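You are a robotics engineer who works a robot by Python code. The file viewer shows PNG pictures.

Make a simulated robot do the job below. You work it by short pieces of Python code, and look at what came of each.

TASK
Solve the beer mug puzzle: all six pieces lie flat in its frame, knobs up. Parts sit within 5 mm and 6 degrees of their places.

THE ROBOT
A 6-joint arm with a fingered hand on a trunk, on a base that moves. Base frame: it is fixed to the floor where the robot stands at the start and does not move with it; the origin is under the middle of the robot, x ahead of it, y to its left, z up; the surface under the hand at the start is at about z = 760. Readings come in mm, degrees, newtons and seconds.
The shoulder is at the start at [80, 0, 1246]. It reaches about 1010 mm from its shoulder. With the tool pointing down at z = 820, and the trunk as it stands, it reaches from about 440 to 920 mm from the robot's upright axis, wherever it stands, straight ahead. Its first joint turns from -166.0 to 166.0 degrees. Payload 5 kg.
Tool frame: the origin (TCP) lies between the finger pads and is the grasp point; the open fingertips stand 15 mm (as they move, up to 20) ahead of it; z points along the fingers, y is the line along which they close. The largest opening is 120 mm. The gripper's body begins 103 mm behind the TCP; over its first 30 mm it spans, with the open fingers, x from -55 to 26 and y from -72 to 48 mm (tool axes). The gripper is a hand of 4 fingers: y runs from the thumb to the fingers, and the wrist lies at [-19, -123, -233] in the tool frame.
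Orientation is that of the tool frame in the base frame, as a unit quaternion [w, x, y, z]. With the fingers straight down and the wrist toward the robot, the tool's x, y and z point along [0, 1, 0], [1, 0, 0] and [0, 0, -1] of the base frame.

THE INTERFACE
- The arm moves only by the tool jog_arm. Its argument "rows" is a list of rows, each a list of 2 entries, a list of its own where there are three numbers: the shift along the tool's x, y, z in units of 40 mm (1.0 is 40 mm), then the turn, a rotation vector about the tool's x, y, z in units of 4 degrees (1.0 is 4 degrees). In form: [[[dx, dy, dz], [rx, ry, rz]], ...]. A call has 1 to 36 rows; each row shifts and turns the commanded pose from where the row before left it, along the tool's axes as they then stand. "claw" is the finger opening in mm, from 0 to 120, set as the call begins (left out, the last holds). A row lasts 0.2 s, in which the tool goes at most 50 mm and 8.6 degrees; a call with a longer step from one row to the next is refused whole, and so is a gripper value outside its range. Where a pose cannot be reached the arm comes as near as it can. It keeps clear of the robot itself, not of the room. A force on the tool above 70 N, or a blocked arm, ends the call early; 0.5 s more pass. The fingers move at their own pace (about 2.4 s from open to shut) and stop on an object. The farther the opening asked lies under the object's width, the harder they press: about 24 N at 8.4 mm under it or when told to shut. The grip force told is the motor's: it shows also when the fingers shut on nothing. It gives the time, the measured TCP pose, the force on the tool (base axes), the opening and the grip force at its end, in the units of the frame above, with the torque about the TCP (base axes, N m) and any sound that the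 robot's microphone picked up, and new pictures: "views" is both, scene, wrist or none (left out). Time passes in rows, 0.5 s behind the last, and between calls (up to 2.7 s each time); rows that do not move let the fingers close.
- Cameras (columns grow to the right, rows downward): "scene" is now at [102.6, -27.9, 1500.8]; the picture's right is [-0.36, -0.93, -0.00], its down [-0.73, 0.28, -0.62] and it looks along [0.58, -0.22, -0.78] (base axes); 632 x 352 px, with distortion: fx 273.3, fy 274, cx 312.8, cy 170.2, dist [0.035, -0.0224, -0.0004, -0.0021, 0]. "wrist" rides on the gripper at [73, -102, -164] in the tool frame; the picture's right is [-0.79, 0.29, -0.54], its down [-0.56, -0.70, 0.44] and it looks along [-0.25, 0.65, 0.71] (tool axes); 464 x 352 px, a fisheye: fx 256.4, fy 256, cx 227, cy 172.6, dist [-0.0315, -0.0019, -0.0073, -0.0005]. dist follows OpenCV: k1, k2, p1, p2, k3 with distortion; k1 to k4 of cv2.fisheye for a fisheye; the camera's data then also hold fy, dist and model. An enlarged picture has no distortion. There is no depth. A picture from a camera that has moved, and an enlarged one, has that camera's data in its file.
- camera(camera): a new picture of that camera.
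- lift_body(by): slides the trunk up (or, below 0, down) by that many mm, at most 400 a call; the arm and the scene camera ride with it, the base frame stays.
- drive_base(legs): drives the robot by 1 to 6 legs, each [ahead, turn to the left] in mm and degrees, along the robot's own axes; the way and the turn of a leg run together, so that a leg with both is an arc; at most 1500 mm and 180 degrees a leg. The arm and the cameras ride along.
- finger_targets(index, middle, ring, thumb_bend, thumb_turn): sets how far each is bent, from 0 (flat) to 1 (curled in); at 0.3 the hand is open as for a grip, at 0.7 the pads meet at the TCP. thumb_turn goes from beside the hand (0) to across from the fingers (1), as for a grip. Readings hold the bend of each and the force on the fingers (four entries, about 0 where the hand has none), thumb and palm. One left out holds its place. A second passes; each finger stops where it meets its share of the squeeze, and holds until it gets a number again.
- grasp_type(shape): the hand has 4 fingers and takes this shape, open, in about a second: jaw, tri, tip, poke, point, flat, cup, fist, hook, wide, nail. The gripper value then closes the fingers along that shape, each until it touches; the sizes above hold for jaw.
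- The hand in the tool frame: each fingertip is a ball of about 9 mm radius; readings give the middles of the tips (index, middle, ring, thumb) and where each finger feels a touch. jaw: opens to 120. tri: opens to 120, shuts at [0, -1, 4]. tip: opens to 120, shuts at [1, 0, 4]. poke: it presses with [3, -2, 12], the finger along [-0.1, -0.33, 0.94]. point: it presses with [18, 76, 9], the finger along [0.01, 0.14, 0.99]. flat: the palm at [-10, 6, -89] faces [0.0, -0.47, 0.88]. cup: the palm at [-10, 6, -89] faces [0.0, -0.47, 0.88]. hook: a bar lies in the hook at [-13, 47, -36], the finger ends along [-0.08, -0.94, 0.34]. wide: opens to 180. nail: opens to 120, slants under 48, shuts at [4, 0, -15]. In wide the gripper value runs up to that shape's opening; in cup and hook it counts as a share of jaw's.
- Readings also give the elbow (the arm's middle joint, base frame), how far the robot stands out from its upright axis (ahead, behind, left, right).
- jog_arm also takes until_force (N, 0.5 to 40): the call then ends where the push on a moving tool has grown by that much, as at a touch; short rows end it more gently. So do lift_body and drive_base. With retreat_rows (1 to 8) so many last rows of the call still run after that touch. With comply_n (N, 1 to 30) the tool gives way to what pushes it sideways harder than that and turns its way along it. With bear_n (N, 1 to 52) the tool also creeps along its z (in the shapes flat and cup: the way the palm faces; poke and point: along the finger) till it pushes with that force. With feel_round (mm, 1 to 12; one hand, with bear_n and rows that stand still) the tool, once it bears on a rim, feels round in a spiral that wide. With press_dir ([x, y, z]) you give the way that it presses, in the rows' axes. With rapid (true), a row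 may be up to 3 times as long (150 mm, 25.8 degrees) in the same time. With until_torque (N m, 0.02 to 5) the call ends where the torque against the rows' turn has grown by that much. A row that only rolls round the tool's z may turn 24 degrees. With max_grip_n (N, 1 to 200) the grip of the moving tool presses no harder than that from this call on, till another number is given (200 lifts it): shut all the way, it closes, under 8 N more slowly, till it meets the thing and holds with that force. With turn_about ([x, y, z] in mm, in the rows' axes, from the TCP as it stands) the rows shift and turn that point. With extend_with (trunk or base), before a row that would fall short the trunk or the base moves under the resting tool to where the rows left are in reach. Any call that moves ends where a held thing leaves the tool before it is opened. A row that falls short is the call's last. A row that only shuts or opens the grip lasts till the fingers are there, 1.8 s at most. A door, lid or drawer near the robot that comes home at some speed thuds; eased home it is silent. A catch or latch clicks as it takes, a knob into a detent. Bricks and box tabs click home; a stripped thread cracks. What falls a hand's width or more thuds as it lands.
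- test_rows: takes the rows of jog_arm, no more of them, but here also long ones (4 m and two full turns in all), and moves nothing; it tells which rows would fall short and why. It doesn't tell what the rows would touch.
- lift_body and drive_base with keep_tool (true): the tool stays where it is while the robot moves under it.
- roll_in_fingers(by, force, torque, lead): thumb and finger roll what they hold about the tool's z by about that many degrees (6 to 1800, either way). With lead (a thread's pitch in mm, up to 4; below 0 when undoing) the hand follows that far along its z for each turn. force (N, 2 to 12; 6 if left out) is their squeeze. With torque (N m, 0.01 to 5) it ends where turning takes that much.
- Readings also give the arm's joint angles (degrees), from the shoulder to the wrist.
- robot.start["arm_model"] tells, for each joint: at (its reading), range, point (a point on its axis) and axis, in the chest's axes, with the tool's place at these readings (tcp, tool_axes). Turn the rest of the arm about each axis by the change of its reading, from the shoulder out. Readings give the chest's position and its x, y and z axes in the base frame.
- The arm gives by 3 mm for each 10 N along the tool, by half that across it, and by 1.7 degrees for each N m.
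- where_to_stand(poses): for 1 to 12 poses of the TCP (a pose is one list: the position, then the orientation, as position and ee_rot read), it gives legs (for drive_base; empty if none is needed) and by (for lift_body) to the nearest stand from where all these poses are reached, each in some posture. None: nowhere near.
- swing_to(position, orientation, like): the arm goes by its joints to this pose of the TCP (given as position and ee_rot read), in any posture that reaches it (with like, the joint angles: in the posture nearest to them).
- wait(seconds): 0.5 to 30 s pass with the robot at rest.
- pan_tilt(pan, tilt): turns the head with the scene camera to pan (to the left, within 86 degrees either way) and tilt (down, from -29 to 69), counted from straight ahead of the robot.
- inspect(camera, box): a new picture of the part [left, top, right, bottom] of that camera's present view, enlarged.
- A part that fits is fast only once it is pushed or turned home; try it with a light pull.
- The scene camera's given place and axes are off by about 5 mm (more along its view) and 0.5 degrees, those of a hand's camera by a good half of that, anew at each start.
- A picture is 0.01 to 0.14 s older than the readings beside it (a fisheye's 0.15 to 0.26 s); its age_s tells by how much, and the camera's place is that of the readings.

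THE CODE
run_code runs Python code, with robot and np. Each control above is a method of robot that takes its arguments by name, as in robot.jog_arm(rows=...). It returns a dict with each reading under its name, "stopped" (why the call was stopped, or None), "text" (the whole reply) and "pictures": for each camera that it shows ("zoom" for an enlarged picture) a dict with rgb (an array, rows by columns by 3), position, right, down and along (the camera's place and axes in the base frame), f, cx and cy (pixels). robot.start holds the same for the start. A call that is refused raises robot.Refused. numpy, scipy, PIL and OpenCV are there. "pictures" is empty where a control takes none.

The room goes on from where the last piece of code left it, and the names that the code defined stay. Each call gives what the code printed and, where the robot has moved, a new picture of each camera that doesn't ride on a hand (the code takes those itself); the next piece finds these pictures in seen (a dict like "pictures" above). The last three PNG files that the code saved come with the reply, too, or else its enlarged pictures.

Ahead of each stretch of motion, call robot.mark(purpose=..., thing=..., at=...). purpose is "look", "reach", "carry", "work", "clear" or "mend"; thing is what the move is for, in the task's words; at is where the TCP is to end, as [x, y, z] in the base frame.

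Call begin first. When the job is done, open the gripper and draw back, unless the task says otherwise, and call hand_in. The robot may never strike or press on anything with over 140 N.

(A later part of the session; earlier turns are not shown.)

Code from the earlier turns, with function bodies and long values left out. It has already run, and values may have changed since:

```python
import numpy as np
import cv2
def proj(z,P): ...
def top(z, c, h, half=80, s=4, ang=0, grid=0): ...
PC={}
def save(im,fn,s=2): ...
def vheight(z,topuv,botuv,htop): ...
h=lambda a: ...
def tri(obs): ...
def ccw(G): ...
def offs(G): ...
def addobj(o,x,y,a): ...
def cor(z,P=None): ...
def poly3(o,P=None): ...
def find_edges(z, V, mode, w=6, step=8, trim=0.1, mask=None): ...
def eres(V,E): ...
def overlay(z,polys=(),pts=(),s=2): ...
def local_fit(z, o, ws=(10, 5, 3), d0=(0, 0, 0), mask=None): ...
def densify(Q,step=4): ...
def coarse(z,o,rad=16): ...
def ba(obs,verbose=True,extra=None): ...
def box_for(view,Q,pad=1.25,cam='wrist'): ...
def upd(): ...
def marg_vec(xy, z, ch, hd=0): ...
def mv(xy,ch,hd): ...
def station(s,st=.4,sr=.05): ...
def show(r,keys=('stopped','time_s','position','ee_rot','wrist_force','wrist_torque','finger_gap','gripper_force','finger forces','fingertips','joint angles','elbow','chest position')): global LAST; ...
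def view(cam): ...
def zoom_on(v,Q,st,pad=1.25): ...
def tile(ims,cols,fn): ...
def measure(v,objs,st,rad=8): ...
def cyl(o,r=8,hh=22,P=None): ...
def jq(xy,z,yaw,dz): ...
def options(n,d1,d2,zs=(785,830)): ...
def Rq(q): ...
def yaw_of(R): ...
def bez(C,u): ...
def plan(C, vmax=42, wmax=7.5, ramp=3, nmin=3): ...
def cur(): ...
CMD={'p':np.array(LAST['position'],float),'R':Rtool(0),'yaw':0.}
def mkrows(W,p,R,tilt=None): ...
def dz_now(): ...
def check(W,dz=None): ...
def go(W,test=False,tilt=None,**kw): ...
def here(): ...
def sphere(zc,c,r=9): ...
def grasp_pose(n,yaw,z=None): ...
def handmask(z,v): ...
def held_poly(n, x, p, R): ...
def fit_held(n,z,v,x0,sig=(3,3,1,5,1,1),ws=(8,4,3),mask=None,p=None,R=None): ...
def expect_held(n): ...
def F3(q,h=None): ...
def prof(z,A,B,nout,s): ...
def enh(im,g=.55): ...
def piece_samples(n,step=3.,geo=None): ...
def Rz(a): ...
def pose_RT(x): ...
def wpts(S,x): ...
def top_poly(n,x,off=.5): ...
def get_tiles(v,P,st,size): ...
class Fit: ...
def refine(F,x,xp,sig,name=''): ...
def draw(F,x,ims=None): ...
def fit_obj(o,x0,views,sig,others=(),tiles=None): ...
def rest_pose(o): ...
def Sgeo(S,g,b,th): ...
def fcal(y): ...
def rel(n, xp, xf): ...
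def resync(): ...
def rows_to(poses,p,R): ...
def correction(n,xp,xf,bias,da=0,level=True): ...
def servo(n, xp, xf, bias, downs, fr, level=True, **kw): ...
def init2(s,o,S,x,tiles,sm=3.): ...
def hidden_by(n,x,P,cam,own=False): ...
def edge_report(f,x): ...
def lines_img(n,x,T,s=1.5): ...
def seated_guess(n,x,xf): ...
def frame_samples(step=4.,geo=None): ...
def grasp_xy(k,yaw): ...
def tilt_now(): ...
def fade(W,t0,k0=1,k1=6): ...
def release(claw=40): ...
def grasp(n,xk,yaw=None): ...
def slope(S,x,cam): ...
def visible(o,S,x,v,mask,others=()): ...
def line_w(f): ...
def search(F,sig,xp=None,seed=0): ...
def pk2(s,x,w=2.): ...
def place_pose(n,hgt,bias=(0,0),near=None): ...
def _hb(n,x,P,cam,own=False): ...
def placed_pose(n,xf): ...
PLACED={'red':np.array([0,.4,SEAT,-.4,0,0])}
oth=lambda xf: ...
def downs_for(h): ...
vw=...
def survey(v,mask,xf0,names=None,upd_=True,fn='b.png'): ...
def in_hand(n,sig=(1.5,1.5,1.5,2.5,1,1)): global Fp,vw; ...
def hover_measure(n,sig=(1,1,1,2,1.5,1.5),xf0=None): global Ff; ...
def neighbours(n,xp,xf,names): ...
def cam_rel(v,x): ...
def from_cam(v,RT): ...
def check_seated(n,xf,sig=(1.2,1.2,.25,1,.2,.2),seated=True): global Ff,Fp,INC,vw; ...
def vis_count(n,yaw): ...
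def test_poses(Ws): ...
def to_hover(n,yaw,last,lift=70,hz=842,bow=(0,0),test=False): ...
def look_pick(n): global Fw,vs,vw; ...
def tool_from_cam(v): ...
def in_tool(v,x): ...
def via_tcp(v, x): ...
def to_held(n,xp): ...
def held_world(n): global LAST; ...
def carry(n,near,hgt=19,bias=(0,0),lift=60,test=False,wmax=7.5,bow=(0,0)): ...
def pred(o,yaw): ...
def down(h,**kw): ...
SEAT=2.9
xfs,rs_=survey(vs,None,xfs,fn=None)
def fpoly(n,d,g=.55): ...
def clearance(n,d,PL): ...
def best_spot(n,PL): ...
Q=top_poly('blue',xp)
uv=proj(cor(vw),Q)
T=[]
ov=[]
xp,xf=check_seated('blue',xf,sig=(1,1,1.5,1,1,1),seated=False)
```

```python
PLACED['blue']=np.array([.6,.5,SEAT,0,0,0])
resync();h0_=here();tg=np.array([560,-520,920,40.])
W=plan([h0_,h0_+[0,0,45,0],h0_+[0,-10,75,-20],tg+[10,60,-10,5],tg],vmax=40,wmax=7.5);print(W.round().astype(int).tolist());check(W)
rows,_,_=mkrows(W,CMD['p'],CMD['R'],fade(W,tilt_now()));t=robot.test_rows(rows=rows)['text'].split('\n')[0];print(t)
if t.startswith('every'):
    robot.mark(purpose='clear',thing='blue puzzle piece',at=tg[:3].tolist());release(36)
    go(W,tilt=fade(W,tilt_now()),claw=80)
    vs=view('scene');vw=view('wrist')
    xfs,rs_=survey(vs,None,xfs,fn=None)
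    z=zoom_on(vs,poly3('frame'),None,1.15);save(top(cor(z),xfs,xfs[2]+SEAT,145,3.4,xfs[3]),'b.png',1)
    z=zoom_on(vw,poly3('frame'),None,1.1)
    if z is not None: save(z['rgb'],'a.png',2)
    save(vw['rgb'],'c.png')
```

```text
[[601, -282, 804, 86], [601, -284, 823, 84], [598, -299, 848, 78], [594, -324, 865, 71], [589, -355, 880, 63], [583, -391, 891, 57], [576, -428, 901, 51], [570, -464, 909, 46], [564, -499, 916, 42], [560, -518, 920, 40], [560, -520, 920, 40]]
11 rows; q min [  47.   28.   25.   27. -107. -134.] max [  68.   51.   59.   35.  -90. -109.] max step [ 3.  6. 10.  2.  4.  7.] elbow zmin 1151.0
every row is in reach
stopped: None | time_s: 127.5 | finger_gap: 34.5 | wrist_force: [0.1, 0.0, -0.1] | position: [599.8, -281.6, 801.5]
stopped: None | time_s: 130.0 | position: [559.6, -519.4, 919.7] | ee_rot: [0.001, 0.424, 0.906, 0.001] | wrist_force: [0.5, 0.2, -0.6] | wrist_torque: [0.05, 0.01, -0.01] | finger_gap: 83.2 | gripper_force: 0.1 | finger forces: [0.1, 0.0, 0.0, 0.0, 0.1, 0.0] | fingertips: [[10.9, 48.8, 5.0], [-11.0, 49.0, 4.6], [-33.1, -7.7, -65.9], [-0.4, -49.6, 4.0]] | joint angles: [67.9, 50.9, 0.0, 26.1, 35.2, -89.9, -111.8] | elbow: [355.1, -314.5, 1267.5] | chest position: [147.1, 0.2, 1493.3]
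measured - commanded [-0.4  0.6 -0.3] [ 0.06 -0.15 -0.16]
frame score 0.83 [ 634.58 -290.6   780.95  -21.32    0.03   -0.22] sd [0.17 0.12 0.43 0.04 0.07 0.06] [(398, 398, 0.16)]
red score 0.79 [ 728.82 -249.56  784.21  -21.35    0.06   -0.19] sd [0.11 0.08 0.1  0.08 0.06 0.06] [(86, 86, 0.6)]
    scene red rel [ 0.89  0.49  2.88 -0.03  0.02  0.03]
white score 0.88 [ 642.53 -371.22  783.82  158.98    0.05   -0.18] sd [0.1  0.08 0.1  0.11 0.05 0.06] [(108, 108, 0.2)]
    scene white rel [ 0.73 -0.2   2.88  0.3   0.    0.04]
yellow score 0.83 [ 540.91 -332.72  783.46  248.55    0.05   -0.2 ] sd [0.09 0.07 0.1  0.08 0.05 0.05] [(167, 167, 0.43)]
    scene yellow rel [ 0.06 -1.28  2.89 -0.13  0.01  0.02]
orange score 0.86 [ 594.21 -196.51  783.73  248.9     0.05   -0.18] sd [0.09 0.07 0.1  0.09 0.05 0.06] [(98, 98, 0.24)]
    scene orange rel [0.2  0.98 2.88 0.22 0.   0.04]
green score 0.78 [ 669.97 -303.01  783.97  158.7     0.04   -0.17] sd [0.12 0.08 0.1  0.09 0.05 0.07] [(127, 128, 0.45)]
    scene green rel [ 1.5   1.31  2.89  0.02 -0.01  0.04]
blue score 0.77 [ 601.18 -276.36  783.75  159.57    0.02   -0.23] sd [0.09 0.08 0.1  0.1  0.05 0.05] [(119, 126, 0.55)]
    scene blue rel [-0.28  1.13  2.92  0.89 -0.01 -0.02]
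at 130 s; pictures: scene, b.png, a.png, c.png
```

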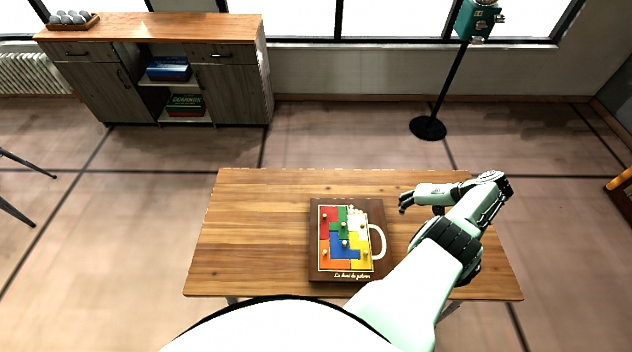

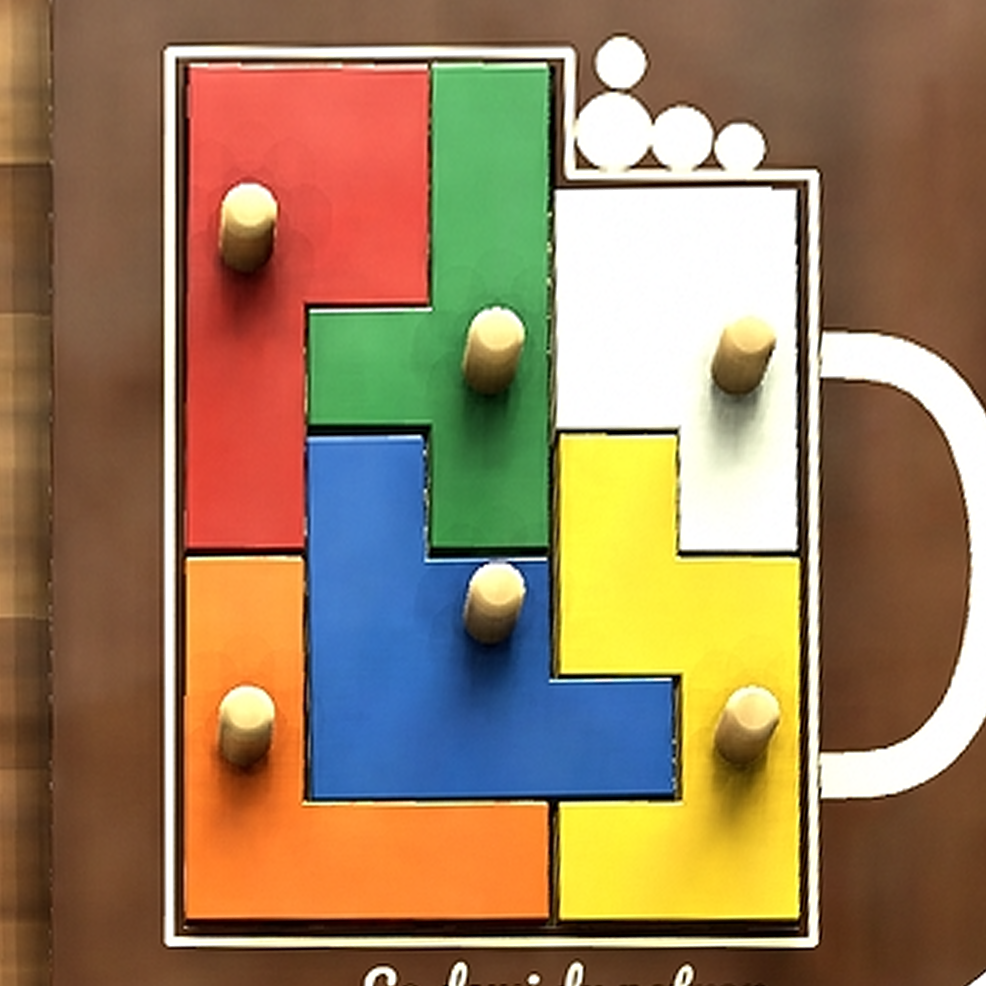

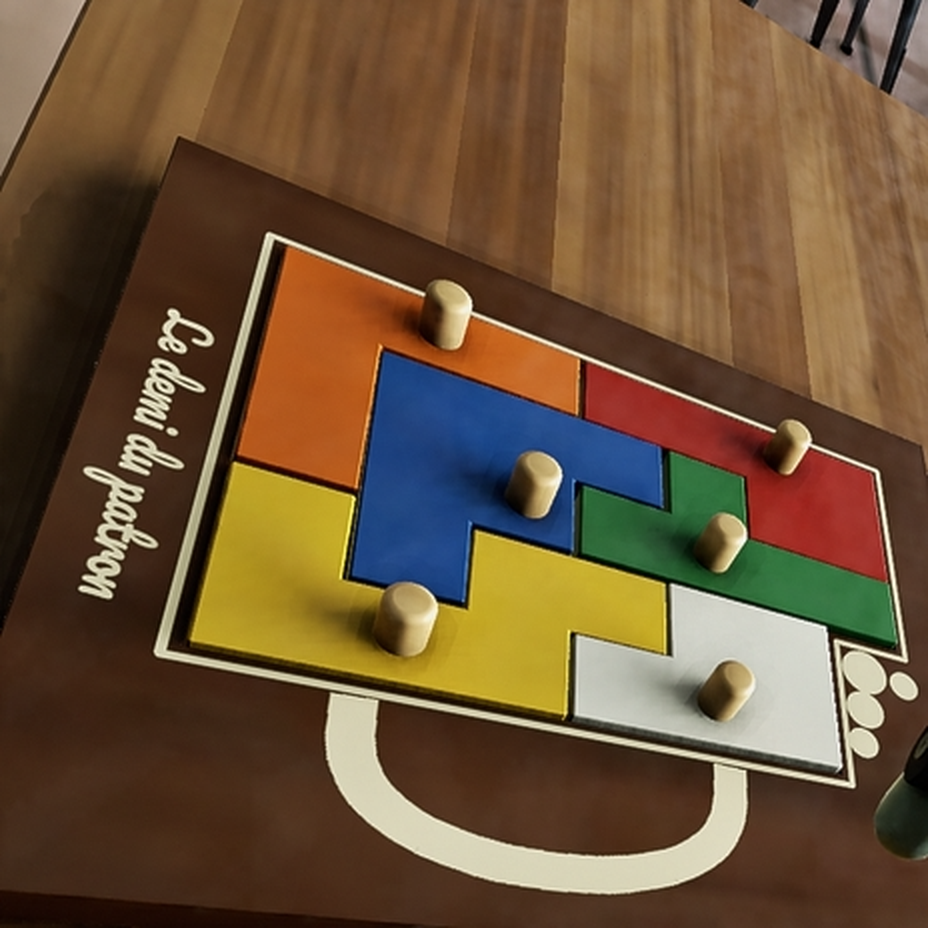

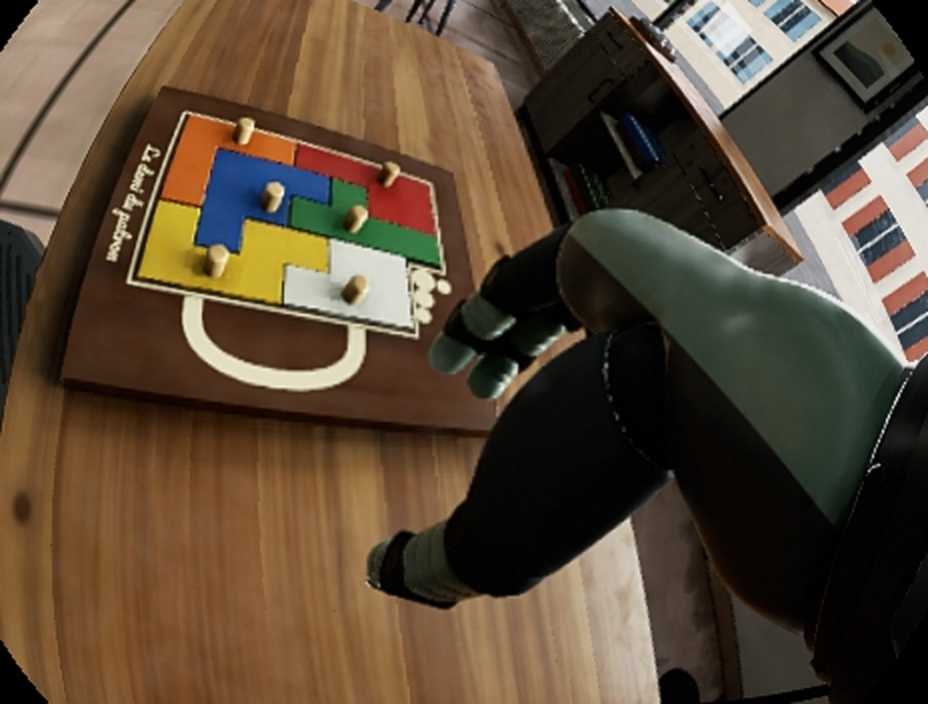

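Request:
hand_in()

```text
Handed in.
```

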